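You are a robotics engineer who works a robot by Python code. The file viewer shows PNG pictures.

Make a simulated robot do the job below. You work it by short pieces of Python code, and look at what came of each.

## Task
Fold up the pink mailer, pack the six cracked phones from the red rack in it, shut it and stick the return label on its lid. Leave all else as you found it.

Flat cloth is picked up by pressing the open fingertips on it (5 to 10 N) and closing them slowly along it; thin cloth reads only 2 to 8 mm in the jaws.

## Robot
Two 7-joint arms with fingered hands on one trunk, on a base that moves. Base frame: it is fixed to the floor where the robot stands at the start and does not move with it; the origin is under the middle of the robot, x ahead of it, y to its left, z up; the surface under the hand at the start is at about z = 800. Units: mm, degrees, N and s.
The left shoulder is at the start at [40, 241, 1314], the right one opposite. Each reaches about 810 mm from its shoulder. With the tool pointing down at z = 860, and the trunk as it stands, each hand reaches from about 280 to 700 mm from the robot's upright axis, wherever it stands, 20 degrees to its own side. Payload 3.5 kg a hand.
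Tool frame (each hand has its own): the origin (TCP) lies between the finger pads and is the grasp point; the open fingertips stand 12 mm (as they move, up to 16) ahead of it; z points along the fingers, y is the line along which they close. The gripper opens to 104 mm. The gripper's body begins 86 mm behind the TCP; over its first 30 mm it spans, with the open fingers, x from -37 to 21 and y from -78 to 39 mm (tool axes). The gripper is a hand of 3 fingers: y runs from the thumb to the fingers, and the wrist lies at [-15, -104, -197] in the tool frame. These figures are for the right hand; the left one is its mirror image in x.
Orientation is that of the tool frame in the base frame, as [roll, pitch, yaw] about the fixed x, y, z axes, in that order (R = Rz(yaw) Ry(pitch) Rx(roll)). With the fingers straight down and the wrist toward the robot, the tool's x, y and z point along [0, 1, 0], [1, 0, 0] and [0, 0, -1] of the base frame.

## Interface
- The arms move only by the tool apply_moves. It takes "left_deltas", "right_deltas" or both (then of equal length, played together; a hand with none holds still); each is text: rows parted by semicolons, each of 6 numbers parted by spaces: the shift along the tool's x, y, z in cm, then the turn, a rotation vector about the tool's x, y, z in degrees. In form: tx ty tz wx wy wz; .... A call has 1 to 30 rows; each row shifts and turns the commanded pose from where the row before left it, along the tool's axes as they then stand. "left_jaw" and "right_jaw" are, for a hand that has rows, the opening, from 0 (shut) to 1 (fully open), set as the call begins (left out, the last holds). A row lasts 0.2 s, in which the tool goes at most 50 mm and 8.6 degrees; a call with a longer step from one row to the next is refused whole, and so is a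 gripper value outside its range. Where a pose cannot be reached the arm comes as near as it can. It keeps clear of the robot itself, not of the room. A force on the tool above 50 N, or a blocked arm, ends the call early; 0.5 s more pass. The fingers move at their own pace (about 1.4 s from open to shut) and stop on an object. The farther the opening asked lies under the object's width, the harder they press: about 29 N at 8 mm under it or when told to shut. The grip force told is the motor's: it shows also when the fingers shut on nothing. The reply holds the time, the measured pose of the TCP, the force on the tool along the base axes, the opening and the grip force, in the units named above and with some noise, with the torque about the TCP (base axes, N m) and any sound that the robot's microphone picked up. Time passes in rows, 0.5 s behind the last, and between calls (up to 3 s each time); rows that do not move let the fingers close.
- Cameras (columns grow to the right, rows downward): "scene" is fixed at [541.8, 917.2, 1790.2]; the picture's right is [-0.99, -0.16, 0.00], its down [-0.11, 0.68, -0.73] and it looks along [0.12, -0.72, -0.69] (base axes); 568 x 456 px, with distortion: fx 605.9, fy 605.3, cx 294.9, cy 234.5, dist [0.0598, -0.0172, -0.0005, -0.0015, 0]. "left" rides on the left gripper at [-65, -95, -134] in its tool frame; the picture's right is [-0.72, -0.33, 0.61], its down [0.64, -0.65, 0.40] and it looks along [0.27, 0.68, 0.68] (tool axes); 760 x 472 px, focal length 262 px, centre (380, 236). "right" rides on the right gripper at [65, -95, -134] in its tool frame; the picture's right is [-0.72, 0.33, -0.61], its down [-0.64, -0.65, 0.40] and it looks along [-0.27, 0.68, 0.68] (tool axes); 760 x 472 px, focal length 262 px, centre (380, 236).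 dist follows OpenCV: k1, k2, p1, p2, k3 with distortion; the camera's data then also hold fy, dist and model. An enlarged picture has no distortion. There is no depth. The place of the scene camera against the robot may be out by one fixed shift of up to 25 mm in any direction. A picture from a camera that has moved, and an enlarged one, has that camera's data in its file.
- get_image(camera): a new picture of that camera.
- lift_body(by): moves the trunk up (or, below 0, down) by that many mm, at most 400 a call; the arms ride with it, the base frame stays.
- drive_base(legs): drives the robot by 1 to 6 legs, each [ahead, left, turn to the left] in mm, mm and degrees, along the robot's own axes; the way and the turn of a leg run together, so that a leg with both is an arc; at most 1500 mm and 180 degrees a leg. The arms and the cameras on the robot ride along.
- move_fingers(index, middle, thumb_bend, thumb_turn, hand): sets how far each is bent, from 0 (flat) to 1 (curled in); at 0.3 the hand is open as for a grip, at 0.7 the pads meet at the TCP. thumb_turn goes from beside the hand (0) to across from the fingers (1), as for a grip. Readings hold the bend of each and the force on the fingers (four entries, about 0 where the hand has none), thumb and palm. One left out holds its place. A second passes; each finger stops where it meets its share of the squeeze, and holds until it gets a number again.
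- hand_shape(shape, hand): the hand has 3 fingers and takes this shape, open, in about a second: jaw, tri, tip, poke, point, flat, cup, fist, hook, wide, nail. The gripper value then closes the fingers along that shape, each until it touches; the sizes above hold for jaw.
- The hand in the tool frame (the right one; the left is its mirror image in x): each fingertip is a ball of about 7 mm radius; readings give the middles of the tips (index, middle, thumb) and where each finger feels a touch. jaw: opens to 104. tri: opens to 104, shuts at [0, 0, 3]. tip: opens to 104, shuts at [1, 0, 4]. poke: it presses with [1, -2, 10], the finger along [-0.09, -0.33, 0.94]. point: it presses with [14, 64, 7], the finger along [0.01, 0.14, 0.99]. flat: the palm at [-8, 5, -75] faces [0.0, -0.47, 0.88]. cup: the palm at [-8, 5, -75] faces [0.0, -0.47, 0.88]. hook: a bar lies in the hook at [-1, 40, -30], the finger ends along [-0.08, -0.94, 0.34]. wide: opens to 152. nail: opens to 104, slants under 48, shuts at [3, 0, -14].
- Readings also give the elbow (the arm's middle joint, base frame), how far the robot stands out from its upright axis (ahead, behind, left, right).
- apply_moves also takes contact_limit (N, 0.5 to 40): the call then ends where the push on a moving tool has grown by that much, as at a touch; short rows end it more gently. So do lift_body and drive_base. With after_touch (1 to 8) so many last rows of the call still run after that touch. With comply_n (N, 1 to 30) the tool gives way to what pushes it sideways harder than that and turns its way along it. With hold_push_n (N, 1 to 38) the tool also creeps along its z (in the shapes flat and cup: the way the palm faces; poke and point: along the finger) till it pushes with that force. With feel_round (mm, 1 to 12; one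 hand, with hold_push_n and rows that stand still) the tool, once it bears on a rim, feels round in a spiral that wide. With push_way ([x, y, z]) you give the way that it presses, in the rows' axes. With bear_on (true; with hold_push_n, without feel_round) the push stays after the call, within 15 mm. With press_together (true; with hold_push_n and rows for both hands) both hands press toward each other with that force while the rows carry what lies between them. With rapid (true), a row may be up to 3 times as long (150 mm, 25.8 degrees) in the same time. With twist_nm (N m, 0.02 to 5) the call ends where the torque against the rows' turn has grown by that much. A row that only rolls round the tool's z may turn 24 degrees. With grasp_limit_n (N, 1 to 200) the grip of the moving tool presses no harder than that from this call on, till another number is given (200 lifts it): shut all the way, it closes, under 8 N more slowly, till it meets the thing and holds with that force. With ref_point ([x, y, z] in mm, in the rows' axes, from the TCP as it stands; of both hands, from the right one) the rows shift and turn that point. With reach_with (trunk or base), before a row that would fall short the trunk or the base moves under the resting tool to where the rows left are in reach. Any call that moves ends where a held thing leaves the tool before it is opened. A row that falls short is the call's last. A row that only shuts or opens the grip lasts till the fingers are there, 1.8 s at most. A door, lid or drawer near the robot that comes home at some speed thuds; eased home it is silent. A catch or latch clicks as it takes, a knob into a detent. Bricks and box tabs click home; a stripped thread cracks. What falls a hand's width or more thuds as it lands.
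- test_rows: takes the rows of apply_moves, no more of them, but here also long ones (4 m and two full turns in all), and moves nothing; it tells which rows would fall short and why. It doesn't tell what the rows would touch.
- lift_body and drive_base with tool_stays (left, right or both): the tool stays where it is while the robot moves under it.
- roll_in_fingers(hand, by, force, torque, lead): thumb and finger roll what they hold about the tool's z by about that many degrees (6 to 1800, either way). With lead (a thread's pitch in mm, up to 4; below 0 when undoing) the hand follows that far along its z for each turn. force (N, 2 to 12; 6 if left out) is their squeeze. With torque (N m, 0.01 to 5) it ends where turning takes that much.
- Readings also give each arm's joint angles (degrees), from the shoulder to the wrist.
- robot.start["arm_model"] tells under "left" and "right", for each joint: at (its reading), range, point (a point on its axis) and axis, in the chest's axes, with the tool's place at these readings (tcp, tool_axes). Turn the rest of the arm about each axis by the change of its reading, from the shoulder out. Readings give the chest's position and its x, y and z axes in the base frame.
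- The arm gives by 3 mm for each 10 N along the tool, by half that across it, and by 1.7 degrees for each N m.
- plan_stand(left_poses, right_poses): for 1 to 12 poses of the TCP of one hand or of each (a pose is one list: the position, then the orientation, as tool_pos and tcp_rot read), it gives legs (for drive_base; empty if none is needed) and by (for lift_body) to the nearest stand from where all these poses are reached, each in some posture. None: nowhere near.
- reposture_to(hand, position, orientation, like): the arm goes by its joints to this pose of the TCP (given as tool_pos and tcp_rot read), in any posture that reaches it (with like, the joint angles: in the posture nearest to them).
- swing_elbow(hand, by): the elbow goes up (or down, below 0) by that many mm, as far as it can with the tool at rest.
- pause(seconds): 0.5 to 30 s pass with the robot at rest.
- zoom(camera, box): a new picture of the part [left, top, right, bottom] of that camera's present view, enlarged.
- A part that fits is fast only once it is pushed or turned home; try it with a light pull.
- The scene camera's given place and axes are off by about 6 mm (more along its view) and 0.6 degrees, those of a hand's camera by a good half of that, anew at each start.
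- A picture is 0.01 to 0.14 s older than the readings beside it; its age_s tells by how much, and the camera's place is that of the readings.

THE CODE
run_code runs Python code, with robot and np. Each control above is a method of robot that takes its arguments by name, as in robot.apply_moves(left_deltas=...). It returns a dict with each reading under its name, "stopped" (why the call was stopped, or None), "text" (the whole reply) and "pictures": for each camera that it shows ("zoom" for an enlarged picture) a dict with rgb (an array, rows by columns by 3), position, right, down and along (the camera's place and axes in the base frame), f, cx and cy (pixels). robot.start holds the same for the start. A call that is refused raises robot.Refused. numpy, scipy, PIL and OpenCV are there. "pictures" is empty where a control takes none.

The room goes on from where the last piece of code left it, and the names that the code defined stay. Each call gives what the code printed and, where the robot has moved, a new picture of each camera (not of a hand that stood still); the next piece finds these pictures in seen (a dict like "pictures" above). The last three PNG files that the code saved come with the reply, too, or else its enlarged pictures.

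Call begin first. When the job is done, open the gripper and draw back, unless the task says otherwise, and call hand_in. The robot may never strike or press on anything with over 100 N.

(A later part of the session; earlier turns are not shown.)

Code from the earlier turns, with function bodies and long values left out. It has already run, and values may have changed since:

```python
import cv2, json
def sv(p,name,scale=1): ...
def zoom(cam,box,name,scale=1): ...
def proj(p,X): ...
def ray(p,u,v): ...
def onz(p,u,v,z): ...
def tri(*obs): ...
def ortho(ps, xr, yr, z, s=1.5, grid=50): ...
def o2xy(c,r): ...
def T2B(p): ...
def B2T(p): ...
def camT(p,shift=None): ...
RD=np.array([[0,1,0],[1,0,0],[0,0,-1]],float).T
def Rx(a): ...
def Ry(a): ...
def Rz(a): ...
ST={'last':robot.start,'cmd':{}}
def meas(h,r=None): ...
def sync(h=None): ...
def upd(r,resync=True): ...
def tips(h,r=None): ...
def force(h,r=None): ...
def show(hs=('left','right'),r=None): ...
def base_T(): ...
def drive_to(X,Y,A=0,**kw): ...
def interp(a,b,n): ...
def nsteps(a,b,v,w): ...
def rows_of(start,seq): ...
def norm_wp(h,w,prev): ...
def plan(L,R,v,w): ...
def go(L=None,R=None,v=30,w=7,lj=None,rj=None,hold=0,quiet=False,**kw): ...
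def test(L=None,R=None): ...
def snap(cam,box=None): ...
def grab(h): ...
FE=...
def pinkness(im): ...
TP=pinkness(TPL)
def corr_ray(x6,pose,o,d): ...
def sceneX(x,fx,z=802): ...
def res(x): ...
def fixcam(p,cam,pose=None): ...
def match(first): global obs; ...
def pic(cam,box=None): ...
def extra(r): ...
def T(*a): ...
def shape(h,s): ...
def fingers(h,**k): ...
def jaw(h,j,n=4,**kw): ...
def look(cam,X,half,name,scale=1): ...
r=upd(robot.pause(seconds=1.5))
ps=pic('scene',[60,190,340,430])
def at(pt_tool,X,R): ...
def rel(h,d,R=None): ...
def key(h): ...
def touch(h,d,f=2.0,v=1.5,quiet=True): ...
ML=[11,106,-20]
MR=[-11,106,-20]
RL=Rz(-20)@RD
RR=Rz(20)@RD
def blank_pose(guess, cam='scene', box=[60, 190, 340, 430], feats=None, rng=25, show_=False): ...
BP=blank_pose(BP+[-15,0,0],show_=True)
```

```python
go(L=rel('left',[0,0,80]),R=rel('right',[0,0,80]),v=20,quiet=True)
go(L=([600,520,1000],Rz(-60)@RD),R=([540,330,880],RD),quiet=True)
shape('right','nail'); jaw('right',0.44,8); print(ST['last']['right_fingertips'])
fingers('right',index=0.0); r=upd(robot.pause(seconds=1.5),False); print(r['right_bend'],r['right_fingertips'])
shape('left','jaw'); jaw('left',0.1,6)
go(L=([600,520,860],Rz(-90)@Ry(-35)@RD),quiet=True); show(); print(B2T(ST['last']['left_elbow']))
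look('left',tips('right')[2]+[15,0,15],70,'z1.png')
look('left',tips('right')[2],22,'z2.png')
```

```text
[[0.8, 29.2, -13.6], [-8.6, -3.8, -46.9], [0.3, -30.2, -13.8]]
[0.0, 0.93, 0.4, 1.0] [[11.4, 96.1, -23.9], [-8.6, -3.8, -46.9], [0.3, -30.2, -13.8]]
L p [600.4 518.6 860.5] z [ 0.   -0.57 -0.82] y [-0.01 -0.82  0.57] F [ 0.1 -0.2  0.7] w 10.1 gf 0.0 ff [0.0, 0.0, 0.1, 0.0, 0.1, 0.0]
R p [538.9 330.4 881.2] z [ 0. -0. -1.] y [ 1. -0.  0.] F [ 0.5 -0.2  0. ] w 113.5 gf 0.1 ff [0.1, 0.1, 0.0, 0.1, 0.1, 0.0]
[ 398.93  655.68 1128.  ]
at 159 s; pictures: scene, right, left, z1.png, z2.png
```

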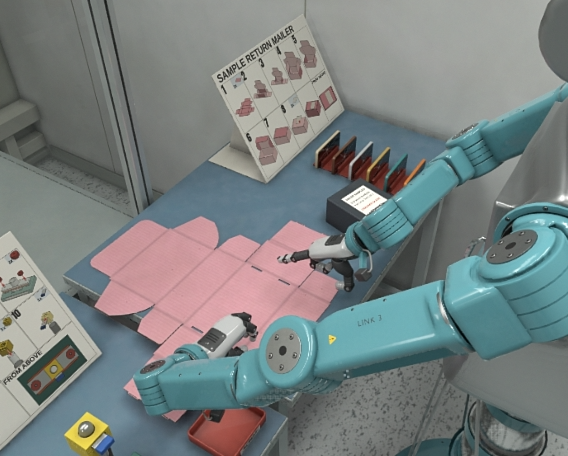

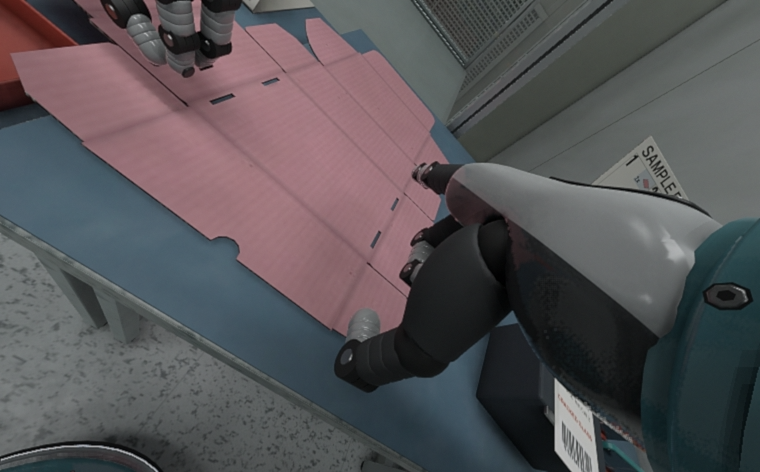

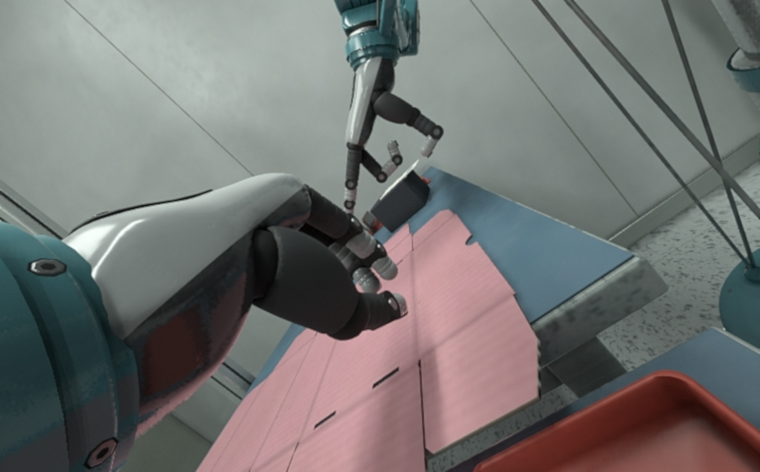

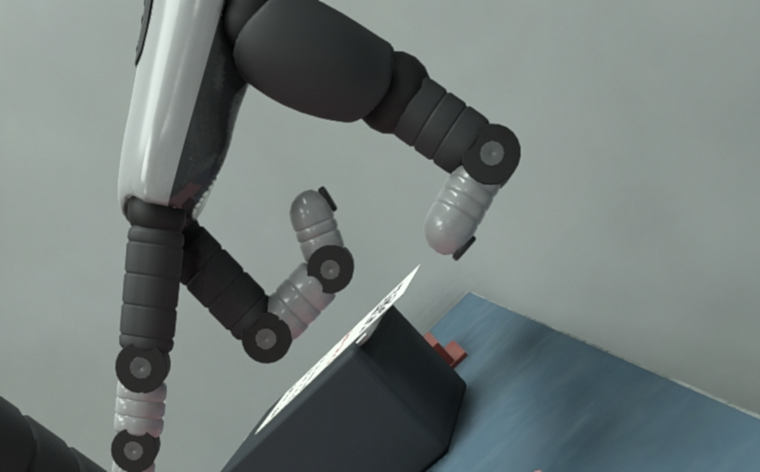

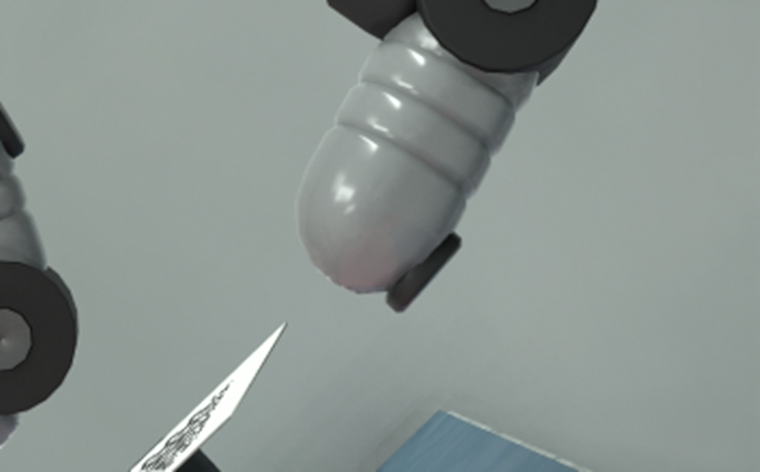

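```python
def plane(ps,O,U,V,ur,vr,s=3,grid=10,lab=2):
    # image right = U, image up = V
    if isinstance(ps,dict): ps=[ps]
    O,U,V=[np.array(a,float) for a in (O,U,V)]
    W=int((ur[1]-ur[0])*s);H=int((vr[1]-vr[0])*s)
    us=ur[0]+np.arange(W)/s; vs=vr[1]-np.arange(H)/s
    X=O+us[None,:,None]*U+vs[:,None,None]*V
    out=np.zeros((H,W,3),np.uint8)
    for p in ps:
        uv=proj(p,X).astype(np.float32); h,w=p['rgb'].shape[:2]
        im=cv2.remap(np.asarray(p['rgb']).astype(np.uint8),uv[...,0],uv[...,1],cv2.INTER_CUBIC)
        m=(uv[...,0]>=1)&(uv[...,0]<w-2)&(uv[...,1]>=1)&(uv[...,1]<h-2); out[m]=im[m]
    if grid:
        o2=out.copy()
        for k in range(int(np.ceil(ur[0]/grid)),int(ur[1]/grid)+1):
            c=int(round((k*grid-ur[0])*s)); cv2.line(o2,(c,0),(c,H),(255,255,0),1)
            if k%lab==0:
                for im in (out,o2): cv2.putText(im,str(k*grid),(c+1,11),0,0.38,(255,255,0),1)
        for k in range(int(np.ceil(vr[0]/grid)),int(vr[1]/grid)+1):
            r_=int(round((vr[1]-k*grid)*s)); cv2.line(o2,(0,r_),(W,r_),(255,255,0),1)
            if k%lab==0:
                for im in (out,o2): cv2.putText(im,str(k*grid),(1,r_-2),0,0.38,(255,255,0),1)
        out=cv2.addWeighted(out,0.78,o2,0.22,0)
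    return out
def handside():
    p,R=meas('right'); q=look('left',p+[10,0,50],110,None)
    return plane(q,p,R[:,1],-R[:,2],(-90,120),(-25,125),2.6)
ims=[handside()]
shape('right','jaw'); jaw('right',1.0,8); ims.append(handside())
jaw('right',0.0,9); ims.append(handside())
shape('right','poke'); upd(robot.pause(seconds=1.5),False); ims.append(handside()); print('poke',ST['last']['right_fingertips'])
sv(np.vstack([np.hstack(ims[:2]),np.hstack(ims[2:])]),'z1.png')
ims=[]
for s_ in ('point','hook','wide','tip'):
    shape('right',s_); upd(robot.pause(seconds=1.5),False); ims.append(handside()); print(s_,ST['last']['right_bend'],ST['last']['right_fingertips'])
sv(np.vstack([np.hstack(ims[:2]),np.hstack(ims[2:])]),'z2.png')
```

```text
poke [[1.6, 0.3, 3.4], [-9.0, -3.6, -47.9], [6.5, -2.9, -41.7]]
point [0.29, 1.0, 1.0, 0.87] [[14.5, 62.9, -0.3], [-10.0, -6.6, -56.7], [18.3, 30.0, -26.0]]
hook [0.59, 0.52, 0.76, 0.13] [[8.1, 32.7, -16.9], [-10.3, 37.0, -10.1], [49.1, 49.0, -42.1]]
wide [0.14, 0.16, 0.0, 1.0] [[6.5, 82.7, -14.0], [-11.9, 83.2, -12.8], [-0.1, -83.2, -14.9]]
tip [0.31, 0.93, 0.3, 0.97] [[0.0, 59.9, 1.3], [-9.1, -4.2, -46.9], [-0.1, -59.9, 2.2]]
at 182 s; pictures: scene, right, z1.png, z2.png
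```

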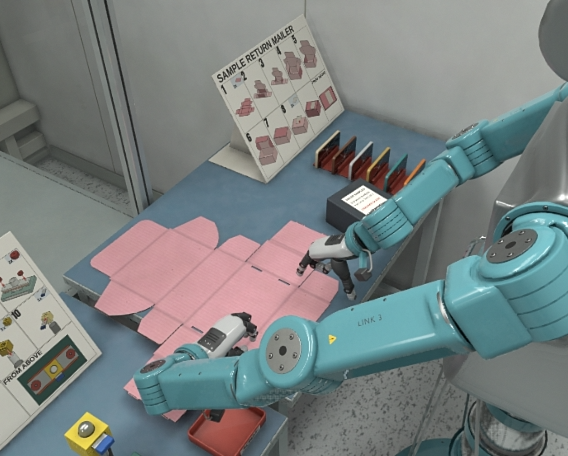

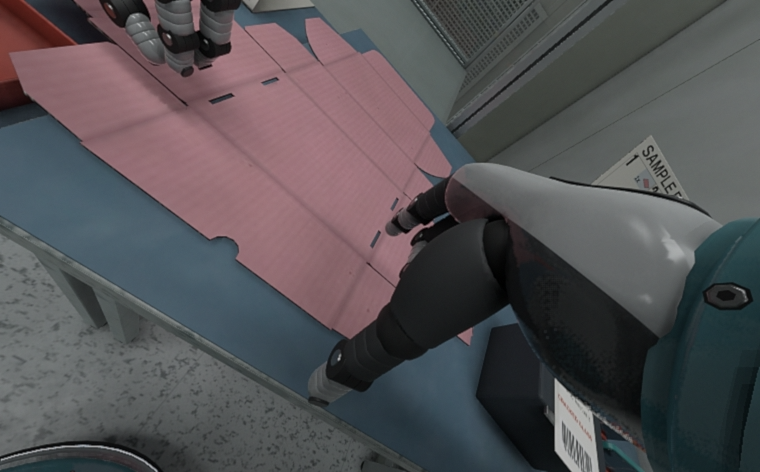

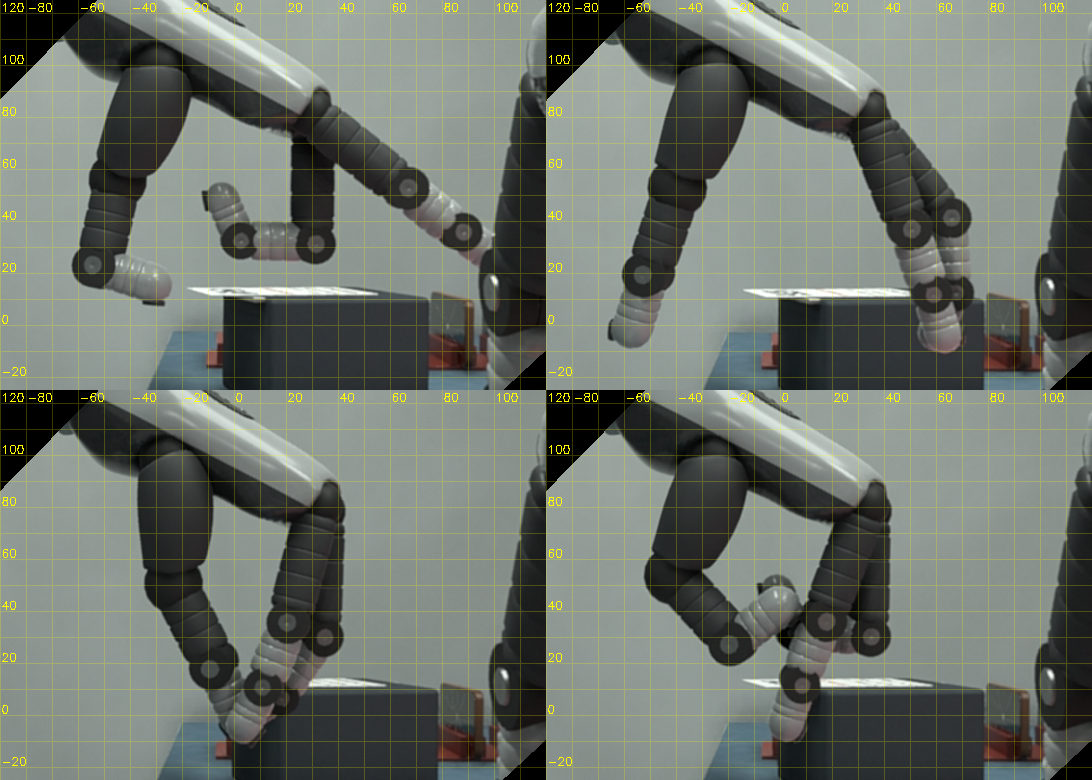

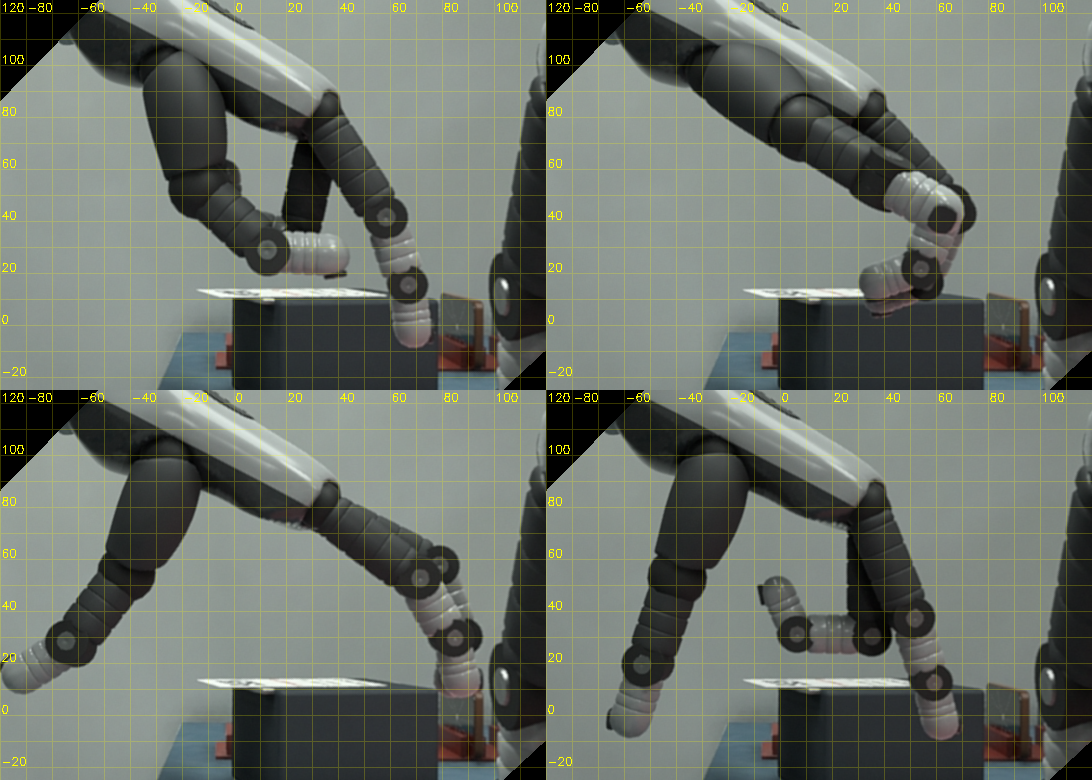

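```python
go(L=([650,480,900],Rz(-70)@RD),quiet=True)
shape('left','poke')
go(L=([735,450,830],Rz(-70)@RD),quiet=True)
touch('left',[0,0,-25]); go(L=rel('left',[0,0,-2.5]),v=1,hold=3)
shape('right','nail'); jaw('right',0.44,8); fingers('right',index=1.0); upd(robot.pause(seconds=1.5),False); print(ST['last']['right_fingertips'])
go(R=([552,345,812],RD),v=20,quiet=True)
touch('right',[0,0,-25],f=1.5); print(tips('right'))
go(R=rel('right',[0,0,-1.0]),v=1,hold=3); print(tips('right'))
look('right',tips('right')[2]+[10,0,-7],25,'z1.png')
```

```text
!! off left 28.3 0.6
!! off left 14.6 0.6
L p [710.7 455.  838.2] z [ 0.01  0.01 -1.  ] y [ 0.33 -0.94 -0.  ] F [0.4 0.9 0.1] w 0.0 gf 0.1 ff [0.1, 0.0, 0.0, 0.0, 0.0, 0.0]
[[5.4, -6.2, -57.8], [-9.1, -4.2, -46.9], [0.0, -31.6, -13.4]]
R p [550.7 345.9 794.5] z [ 0. -0. -1.] y [ 1. -0.  0.] F [0.2 0.6 1.1] w 35.0 gf 0.2 ff [0.0, 0.1, 0.0, 0.1, 0.6, 0.0]
  stop: stopped in row 15 (right hand): the force on the tool changed by as much as was asked; the commanded pose now lies on the row's line, as far along as the tool got ['right_touch: [-, -, [-3.2, -24.1, -6.2]]']
[[544.33 351.33 852.28]
 [546.33 336.83 841.39]
 [520.67 345.69 808.1 ]]
R p [552.5 346.  794. ] z [ 0. -0. -1.] y [ 1. -0.  0.] F [ 0.  -0.1  2.5] w 34.8 gf 1.7 ff [0.0, 0.0, 0.1, 0.0, 2.8, 0.1]
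  stop: None ['right_touch: [-, -, [-2.4, -24.8, -6.5]]']
[[546.24 351.41 851.79]
 [548.22 336.9  840.89]
 [522.5  345.77 807.65]]
at 206 s; pictures: scene, right, left, z1.png
```

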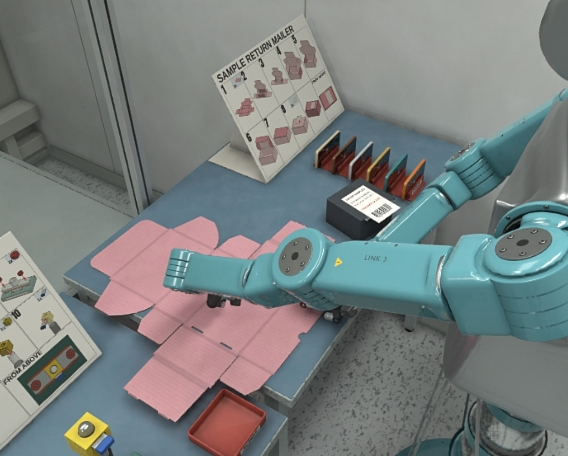

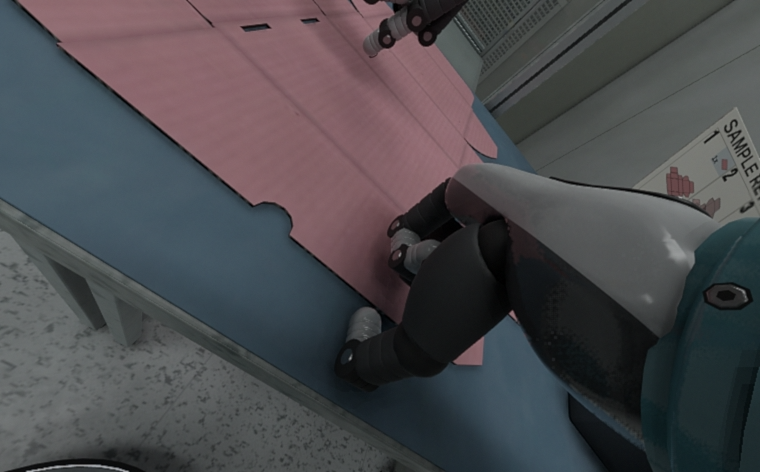

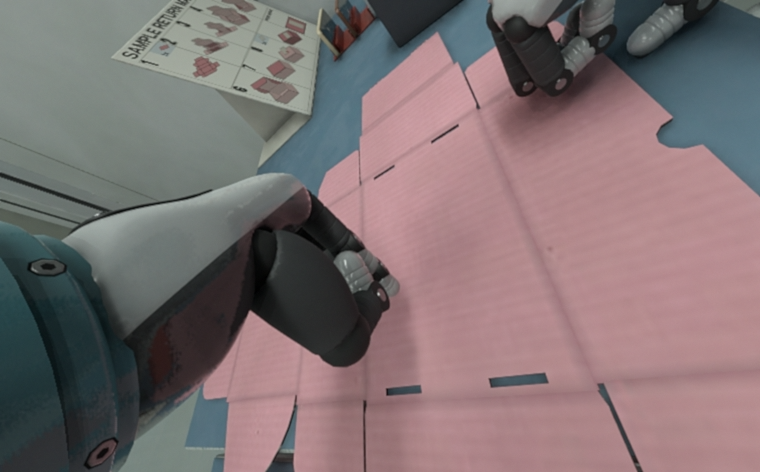

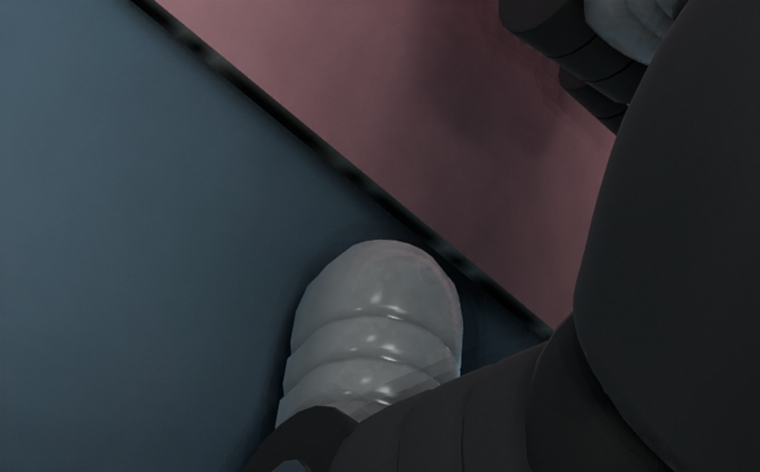

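```python
go(R=rel('right',[0,0,40]),L=([640,470,900],Rz(-60)@RD),quiet=True)
drive_to(210,370,0,tool_stays='both')
upd(robot.lift_body(by=-40)); show()
print(B2T(ST['last']['left_elbow']),B2T(ST['last']['right_elbow']),ST['last']['chest position'])
go(L=([735,450,830],Rz(-60)@RD),v=20,quiet=True)
touch('left',[0,0,-25]); go(L=rel('left',[0,0,-2.5]),v=1,hold=3)
go(R=([552,345,806],RD),v=20,quiet=True)
touch('right',[0,0,-25],f=1.5); 
go(R=rel('right',[0,0,-1.0]),v=1,hold=3); print(tips('right'))
```

```text
base [206.12 368.59  -0.75] None []
L p [635.7 470.7 861.7] z [ 0.01 -0.   -1.  ] y [ 0.5  -0.87  0.01] F [-0.1  0.1  0.1] w 0.0 gf 0.0 ff [0.1, 0.1, 0.0, 0.0, 0.0, 0.0]
R p [552.6 346.7 793.9] z [ 0. -0. -1.] y [ 1. -0.  0.] F [-1.3  0.3  3.2] w 35.2 gf 1.3 ff [0.0, 0.0, 0.0, 0.0, 3.5, 0.0]
  stop: None ['right_touch: [-, -, [-3.1, -25.1, -6.2]]']
[ 416.82  782.22 1084.  ] [282.56 107.59 972.4 ] [354.0, 256.7, 1277.5]
L p [735.6 450.3 814.5] z [-0.  0. -1.] y [ 0.5  -0.87 -0.  ] F [-0.9 -0.1 -0.1] w 0.0 gf 0.1 ff [0.5, 0.1, 0.1, 0.0, 0.1, 0.0]
  stop: stopped in row 13 (left hand): the force on the tool changed by as much as was asked; the commanded pose now lies on the row's line, as far along as the tool got ['left_touch: [[-5.6, 3.5, 11.2], -, -]', 'right_touch: [-, -, [-2.9, -24.7, -5.8]]']
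L p [736.  450.  814.6] z [-0.  0. -1.] y [ 0.5  -0.87 -0.  ] F [-0.7 -0.9  3.5] w 0.0 gf 0.0 ff [3.3, 0.0, 0.1, 0.1, 0.0, 0.0]
  stop: None ['left_touch: [[-4.9, 2.4, 10.6], -, -]', 'right_touch: [-, -, [-3.2, -24.6, -6.1]]']
R p [550.9 344.8 794.3] z [ 0. -0. -1.] y [ 1. -0.  0.] F [ 0.3 -0.5  0. ] w 35.0 gf 0.3 ff [0.0, 0.0, 0.1, 0.0, 0.1, 0.0]
  stop: stopped in row 10 (right hand): the force on the tool changed by as much as was asked; the commanded pose now lies on the row's line, as far along as the tool got ['left_touch: [[-3.3, 5.6, 12.1], -, -]']
R p [550.9 344.8 794.1] z [ 0. -0. -1.] y [ 1. -0.  0.] F [-0.7  0.4  2.8] w 34.9 gf 1.1 ff [0.0, 0.0, 0.1, 0.0, 2.2, 0.0]
  stop: None ['right_touch: [-, -, [-3.5, -24.7, -6.1]]']
[[544.56 350.2  851.89]
 [546.55 335.69 840.99]
 [520.83 344.56 807.75]]
at 223 s; pictures: scene, left
```

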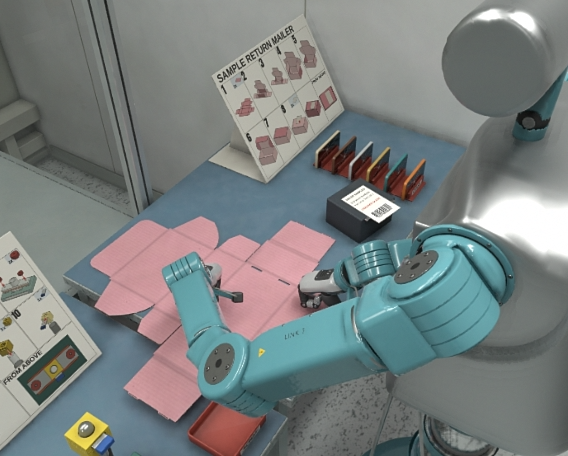

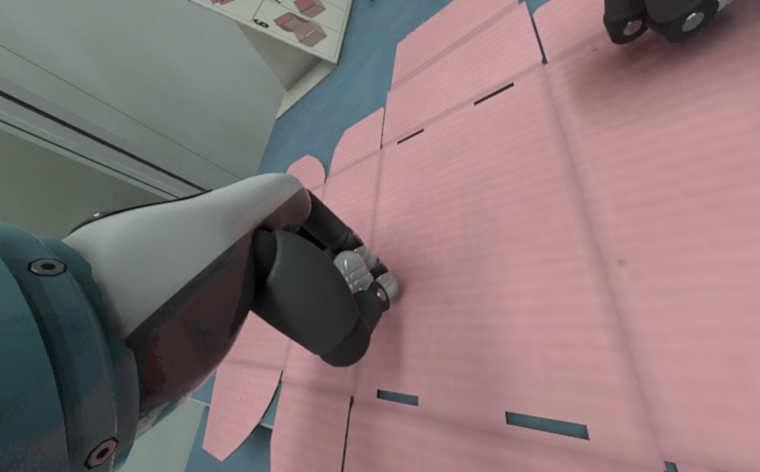

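```python
go(L=rel('left',[0,0,-1.5]),v=1,hold=2,quiet=True)
for i in range(3):
    r=go(R=rel('right',[8,0,0]),v=1.5,hold=2); print(tips('right')[2])
    if abs(force('right')[0])>5: break
look('right',tips('right')[2]+[10,0,-7],40,'z1.png')
```

```text
R p [559.2 345.1 794.1] z [ 0.  0. -1.] y [ 1. -0.  0.] F [0.3 0.4 2. ] w 35.2 gf 1.0 ff [0.0, 0.0, 0.0, 0.0, 2.5, 0.0]
  stop: None ['left_touch: [[-5.3, 1.5, 10.0], -, -]', 'right_touch: [-, -, [-2.7, -24.1, -5.3]]']
[529.2  344.88 807.75]
R p [564.6 343.2 793.8] z [ 0. -0. -1.] y [ 1. -0.  0.] F [-4.   0.3  4.6] w 35.4 gf 2.9 ff [0.1, 0.0, 0.0, 0.1, 5.5, 0.0]
  stop: None ['left_touch: [[-3.7, 7.6, 11.1], -, -]', 'right_touch: [-, -, [-1.7, -25.8, -6.5]]']
[533.71 344.18 808.35]
R p [572.4 344.  794.5] z [-0. -0. -1.] y [ 1.  0. -0.] F [-3.5 -0.6  4.6] w 35.4 gf 3.2 ff [0.1, 0.1, 0.0, 0.1, 6.0, 0.0]
  stop: None ['left_touch: [[-5.2, 3.9, 11.3], -, -]', 'right_touch: [-, -, [-1.5, -25.9, -7.7]]']
[541.42 343.91 808.31]
at 230 s; pictures: scene, right, z1.png
```

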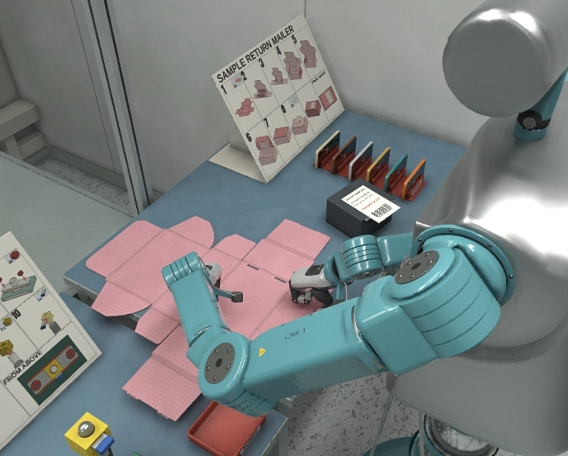

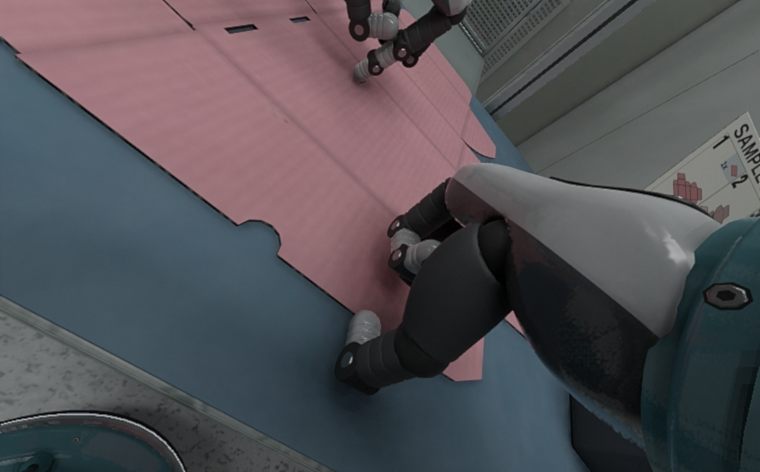

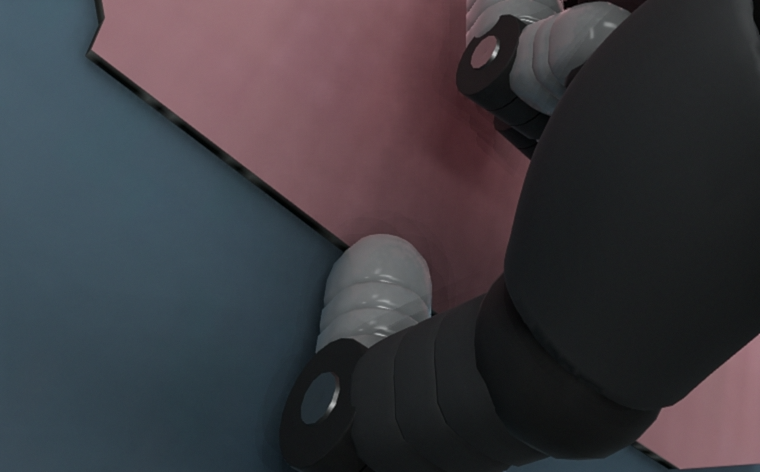

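```python
r=go(R=rel('right',[1,0,12]),v=1.5,hold=2); print(tips('right')[2])
look('right',tips('right')[2]+[10,0,-7],60,'z1.png')
```

```text
R p [575.7 344.8 806.2] z [ 0. -0. -1.] y [ 1. -0.  0.] F [ 0.1 -0.4  0.1] w 35.3 gf 0.0 ff [0.0, 0.0, 0.0, 0.0, 0.1, 0.1]
  stop: None ['left_touch: [[-4.9, 4.4, 11.4], -, -]']
[544.69 344.77 819.85]
at 233 s; pictures: scene, right, z1.png
```

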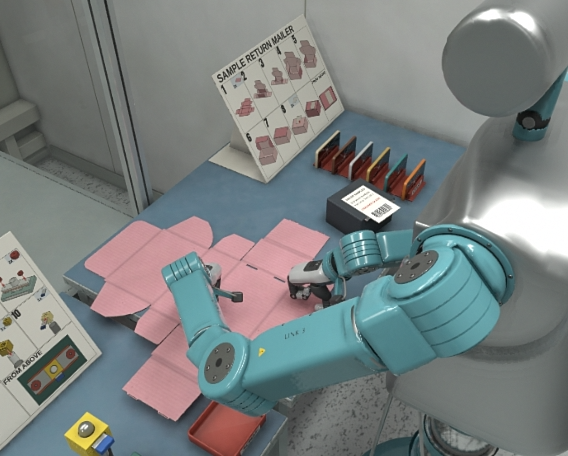

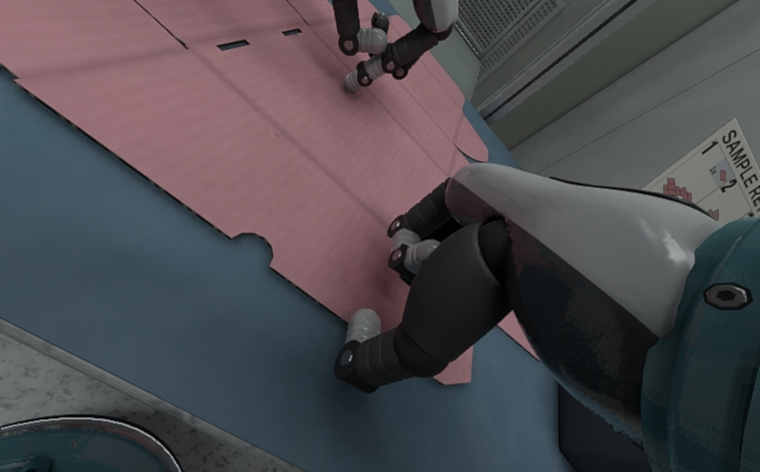

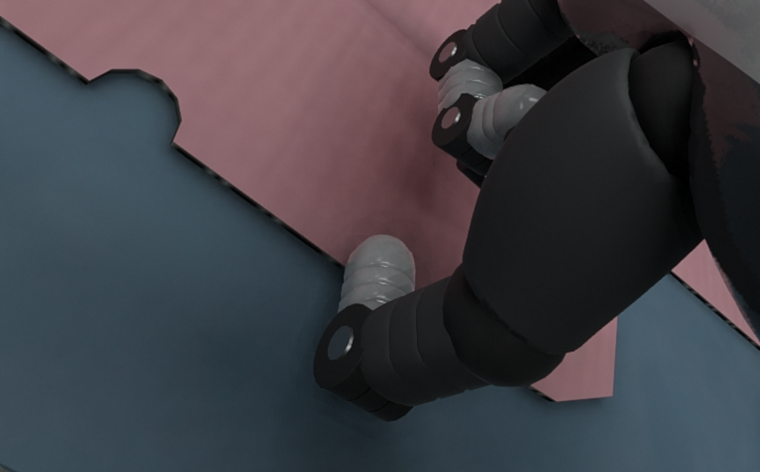

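```python
go(R=rel('right',[0,0,70]),L=rel('left',[0,0,70]),v=20,quiet=True)
go(R=([600,220,940],Rz(10)@RD),L=([600,560,940],Rz(-10)@RD),quiet=True)
shape('right','nail'); jaw('right',0.44,8); fingers('right',thumb_bend=0.3,thumb_turn=0.3); upd(robot.pause(seconds=1.0),False); print(ST['last']['right_fingertips'])
pl=pic('left'); pr=pic('right'); ps=pic('scene',[60,190,340,430])
sv(np.hstack([ortho(pl,(480,1080),(100,740),802,0.9,50),ortho(pr,(480,1080),(100,740),802,0.9,50)]),'z1.png')
sv(ortho(ps,(480,1100),(80,740),802,1.3,50),'z2.png')
```

```text
[[1.5, 29.1, -14.9], [-9.1, -4.2, -46.9], [48.6, -59.9, -8.0]]
at 243 s; pictures: scene, right, left, z1.png, z2.png
```

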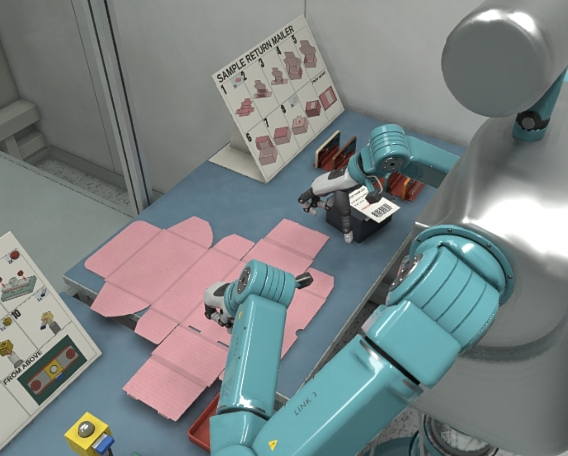

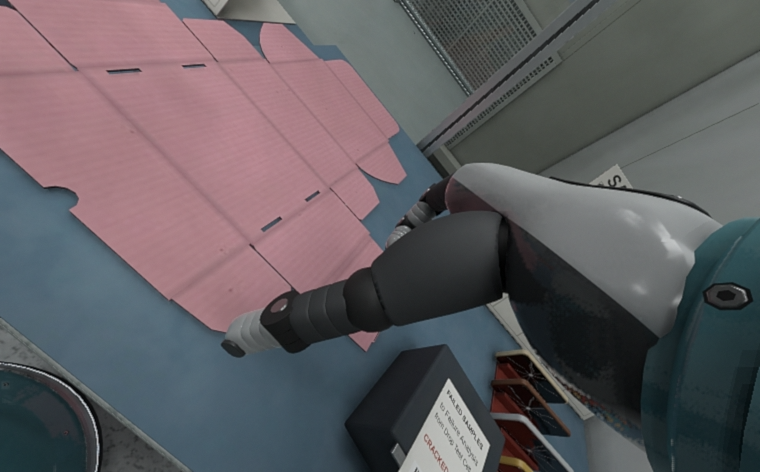

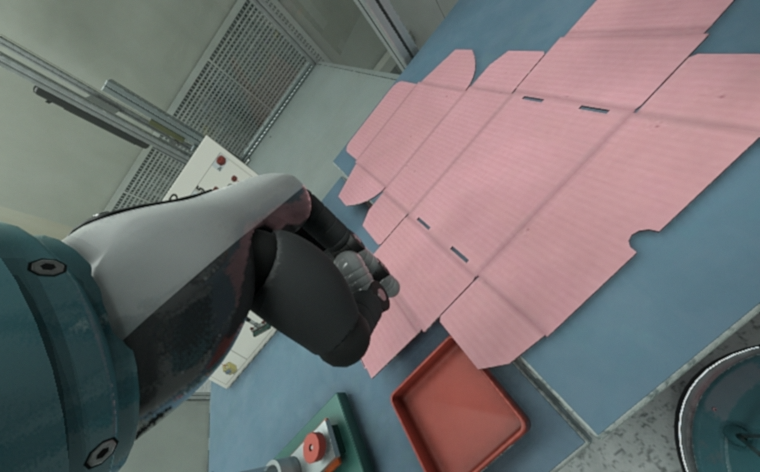

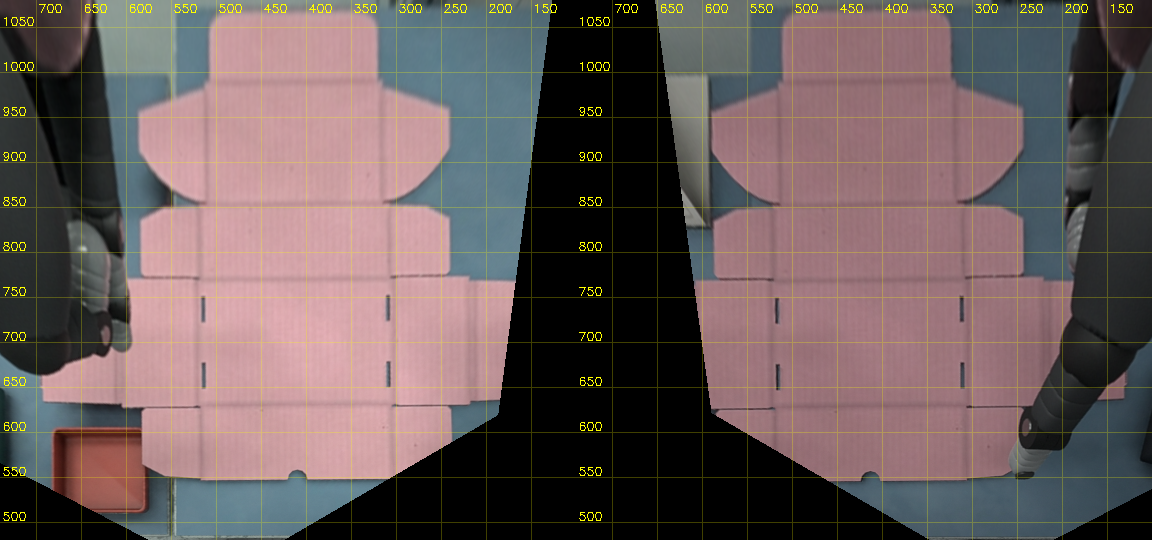

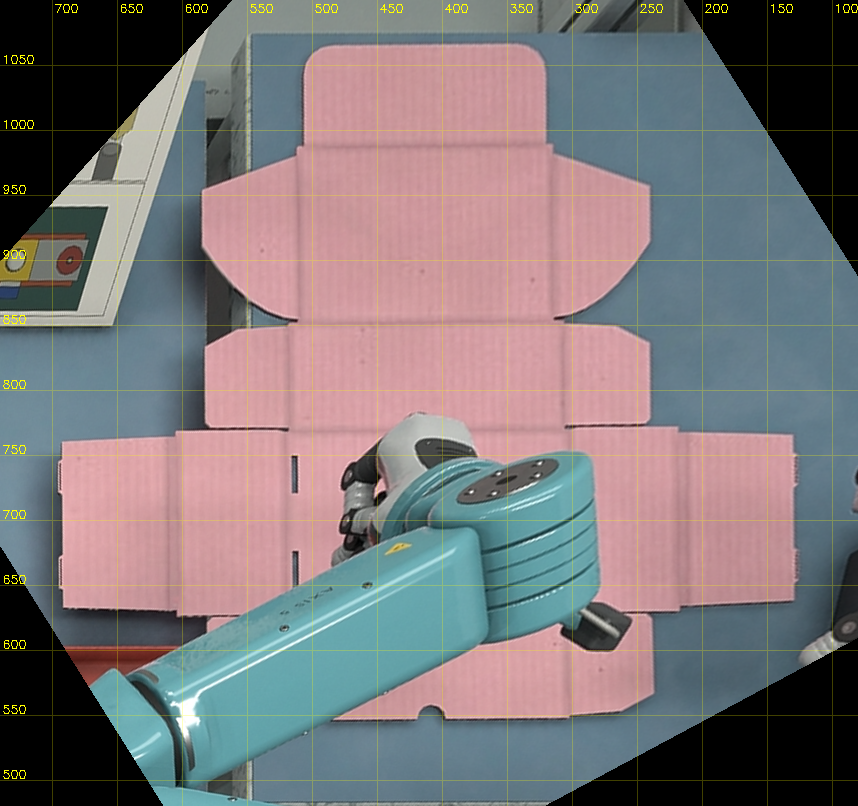

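```python
fingers('right',thumb_bend=0.7,thumb_turn=0.0); upd(robot.pause(seconds=1.5),False); print(ST['last']['right_fingertips'])
go(R=([756,195,850],RD),L=([780,628,850],RD),quiet=True)
go(R=[756,195,808],L=[780,628,804],v=12,quiet=True)
touch('right',[0,0,-22],f=1.5); go(R=rel('right',[0,0,-0.8]),v=1,hold=2,quiet=True); show(); print(tips('left')[0],tips('right')[0])
go(R=rel('right',[-45,2,0]),L=rel('left',[-45,2,0]),v=4,hold=1)
BP=blank_pose([663,413,0],show_=True)
```

```text
[[1.5, 29.1, -14.9], [-9.1, -4.2, -46.9], [90.0, 13.3, -56.8]]
R p [753.8 193.8 793.7] z [ 0. -0. -1.] y [ 1. -0.  0.] F [0.2 0.3 0.4] w 87.2 gf 0.4 ff [0.7, 0.0, 0.0, 0.0, 0.0, 0.0]
  stop: stopped in row 12 (right hand): the force on the tool changed by as much as was asked; the commanded pose now lies on the row's line, as far along as the tool got ['right_touch: [[5.4, 25.8, -6.4], -, -]']
L p [780.2 628.9 806.3] z [-0.01  0.01 -1.  ] y [ 1.   -0.   -0.01] F [-0.2  0.1  0.5] w 0.0 gf 0.0 ff [0.0, 0.1, 0.1, 0.1, 0.1, 0.0]
R p [754.1 193.7 793.4] z [ 0. -0. -1.] y [ 1. -0.  0.] F [ 0.9 -0.1  2.1] w 86.9 gf 0.7 ff [1.7, 0.0, 0.0, 0.1, 0.0, 0.0]
  stop: None ['right_touch: [[5.0, 25.6, -7.2], -, -]']
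[781.14 626.86 803.08] [783.05 194.59 807.2 ]
L p [733.7 630.4 804.9] z [-0.01  0.01 -1.  ] y [ 1.   -0.   -0.01] F [-0.3  0.1 -0.1] w 0.0 gf 0.2 ff [0.2, 0.1, 0.1, 0.0, 0.0, 0.0]
R p [708.7 197.6 794.1] z [ 0.  0. -1.] y [ 1. -0.  0.] F [0.  0.4 2.5] w 86.9 gf 1.6 ff [2.5, 0.1, 0.0, 0.0, 0.0, 0.1]
  stop: None ['right_touch: [[4.2, 26.8, -7.4], -, -]']
blank [665.61 410.38   1.49] 8 14 1.002
at 256 s; pictures: scene, right, left, z1.png
```

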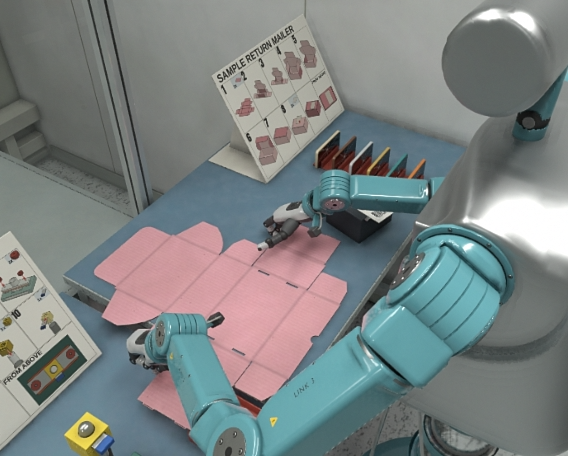

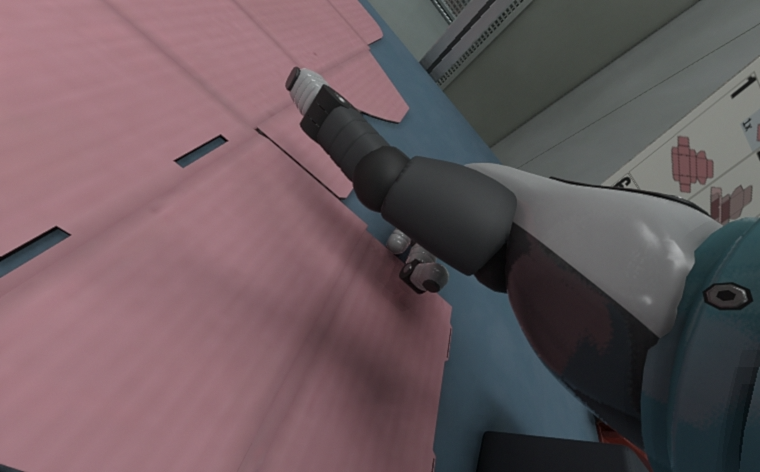

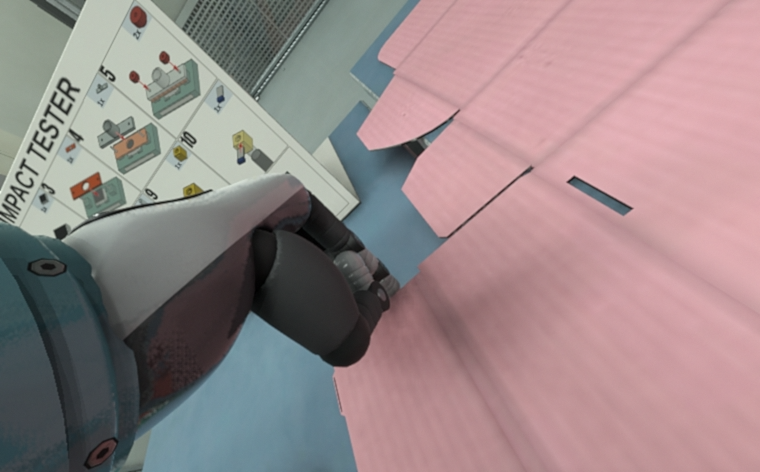

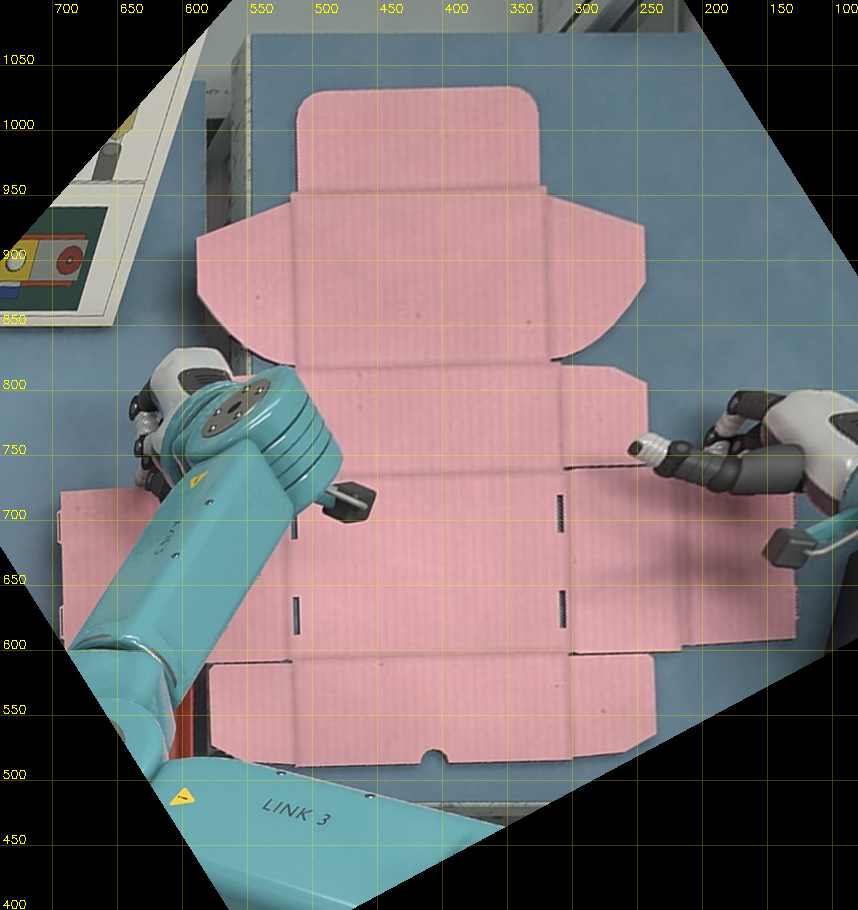

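```python
go(R=rel('right',[-68,4,0]),L=rel('left',[-57,4,0]),v=4,hold=1)
go(R=[rel('right',[6,0,0]),rel('right',[6,0,100])],L=[rel('left',[6,0,0]),rel('left',[6,0,100])],v=20,quiet=True)
BP=blank_pose([603,413,0],box=[80,200,370,440],show_=True)
pl=pic('left'); pr=pic('right')
sv(np.hstack([ortho(pl,(400,1000),(100,740),802,0.9,50),ortho(pr,(400,1000),(100,740),802,0.9,50)]),'z2.png')
```

```text
L p [677.2 635.7 806. ] z [-0.    0.01 -1.  ] y [ 1. -0. -0.] F [-0.3 -0.6  0.4] w 0.0 gf 0.1 ff [0.1, 0.1, 0.0, 0.0, 0.0, 0.0]
R p [640.2 199.6 792.9] z [ 0. -0. -1.] y [ 1. -0.  0.] F [0.5 0.1 2.5] w 86.9 gf 1.4 ff [2.9, 0.0, 0.0, 0.1, 0.1, 0.0]
  stop: None ['right_touch: [[4.3, 27.6, -7.3], -, -]']
blank [601.55 414.46   0.07] 6 13 1.002
at 262 s; pictures: scene, right, left, z1.png, z2.png
```

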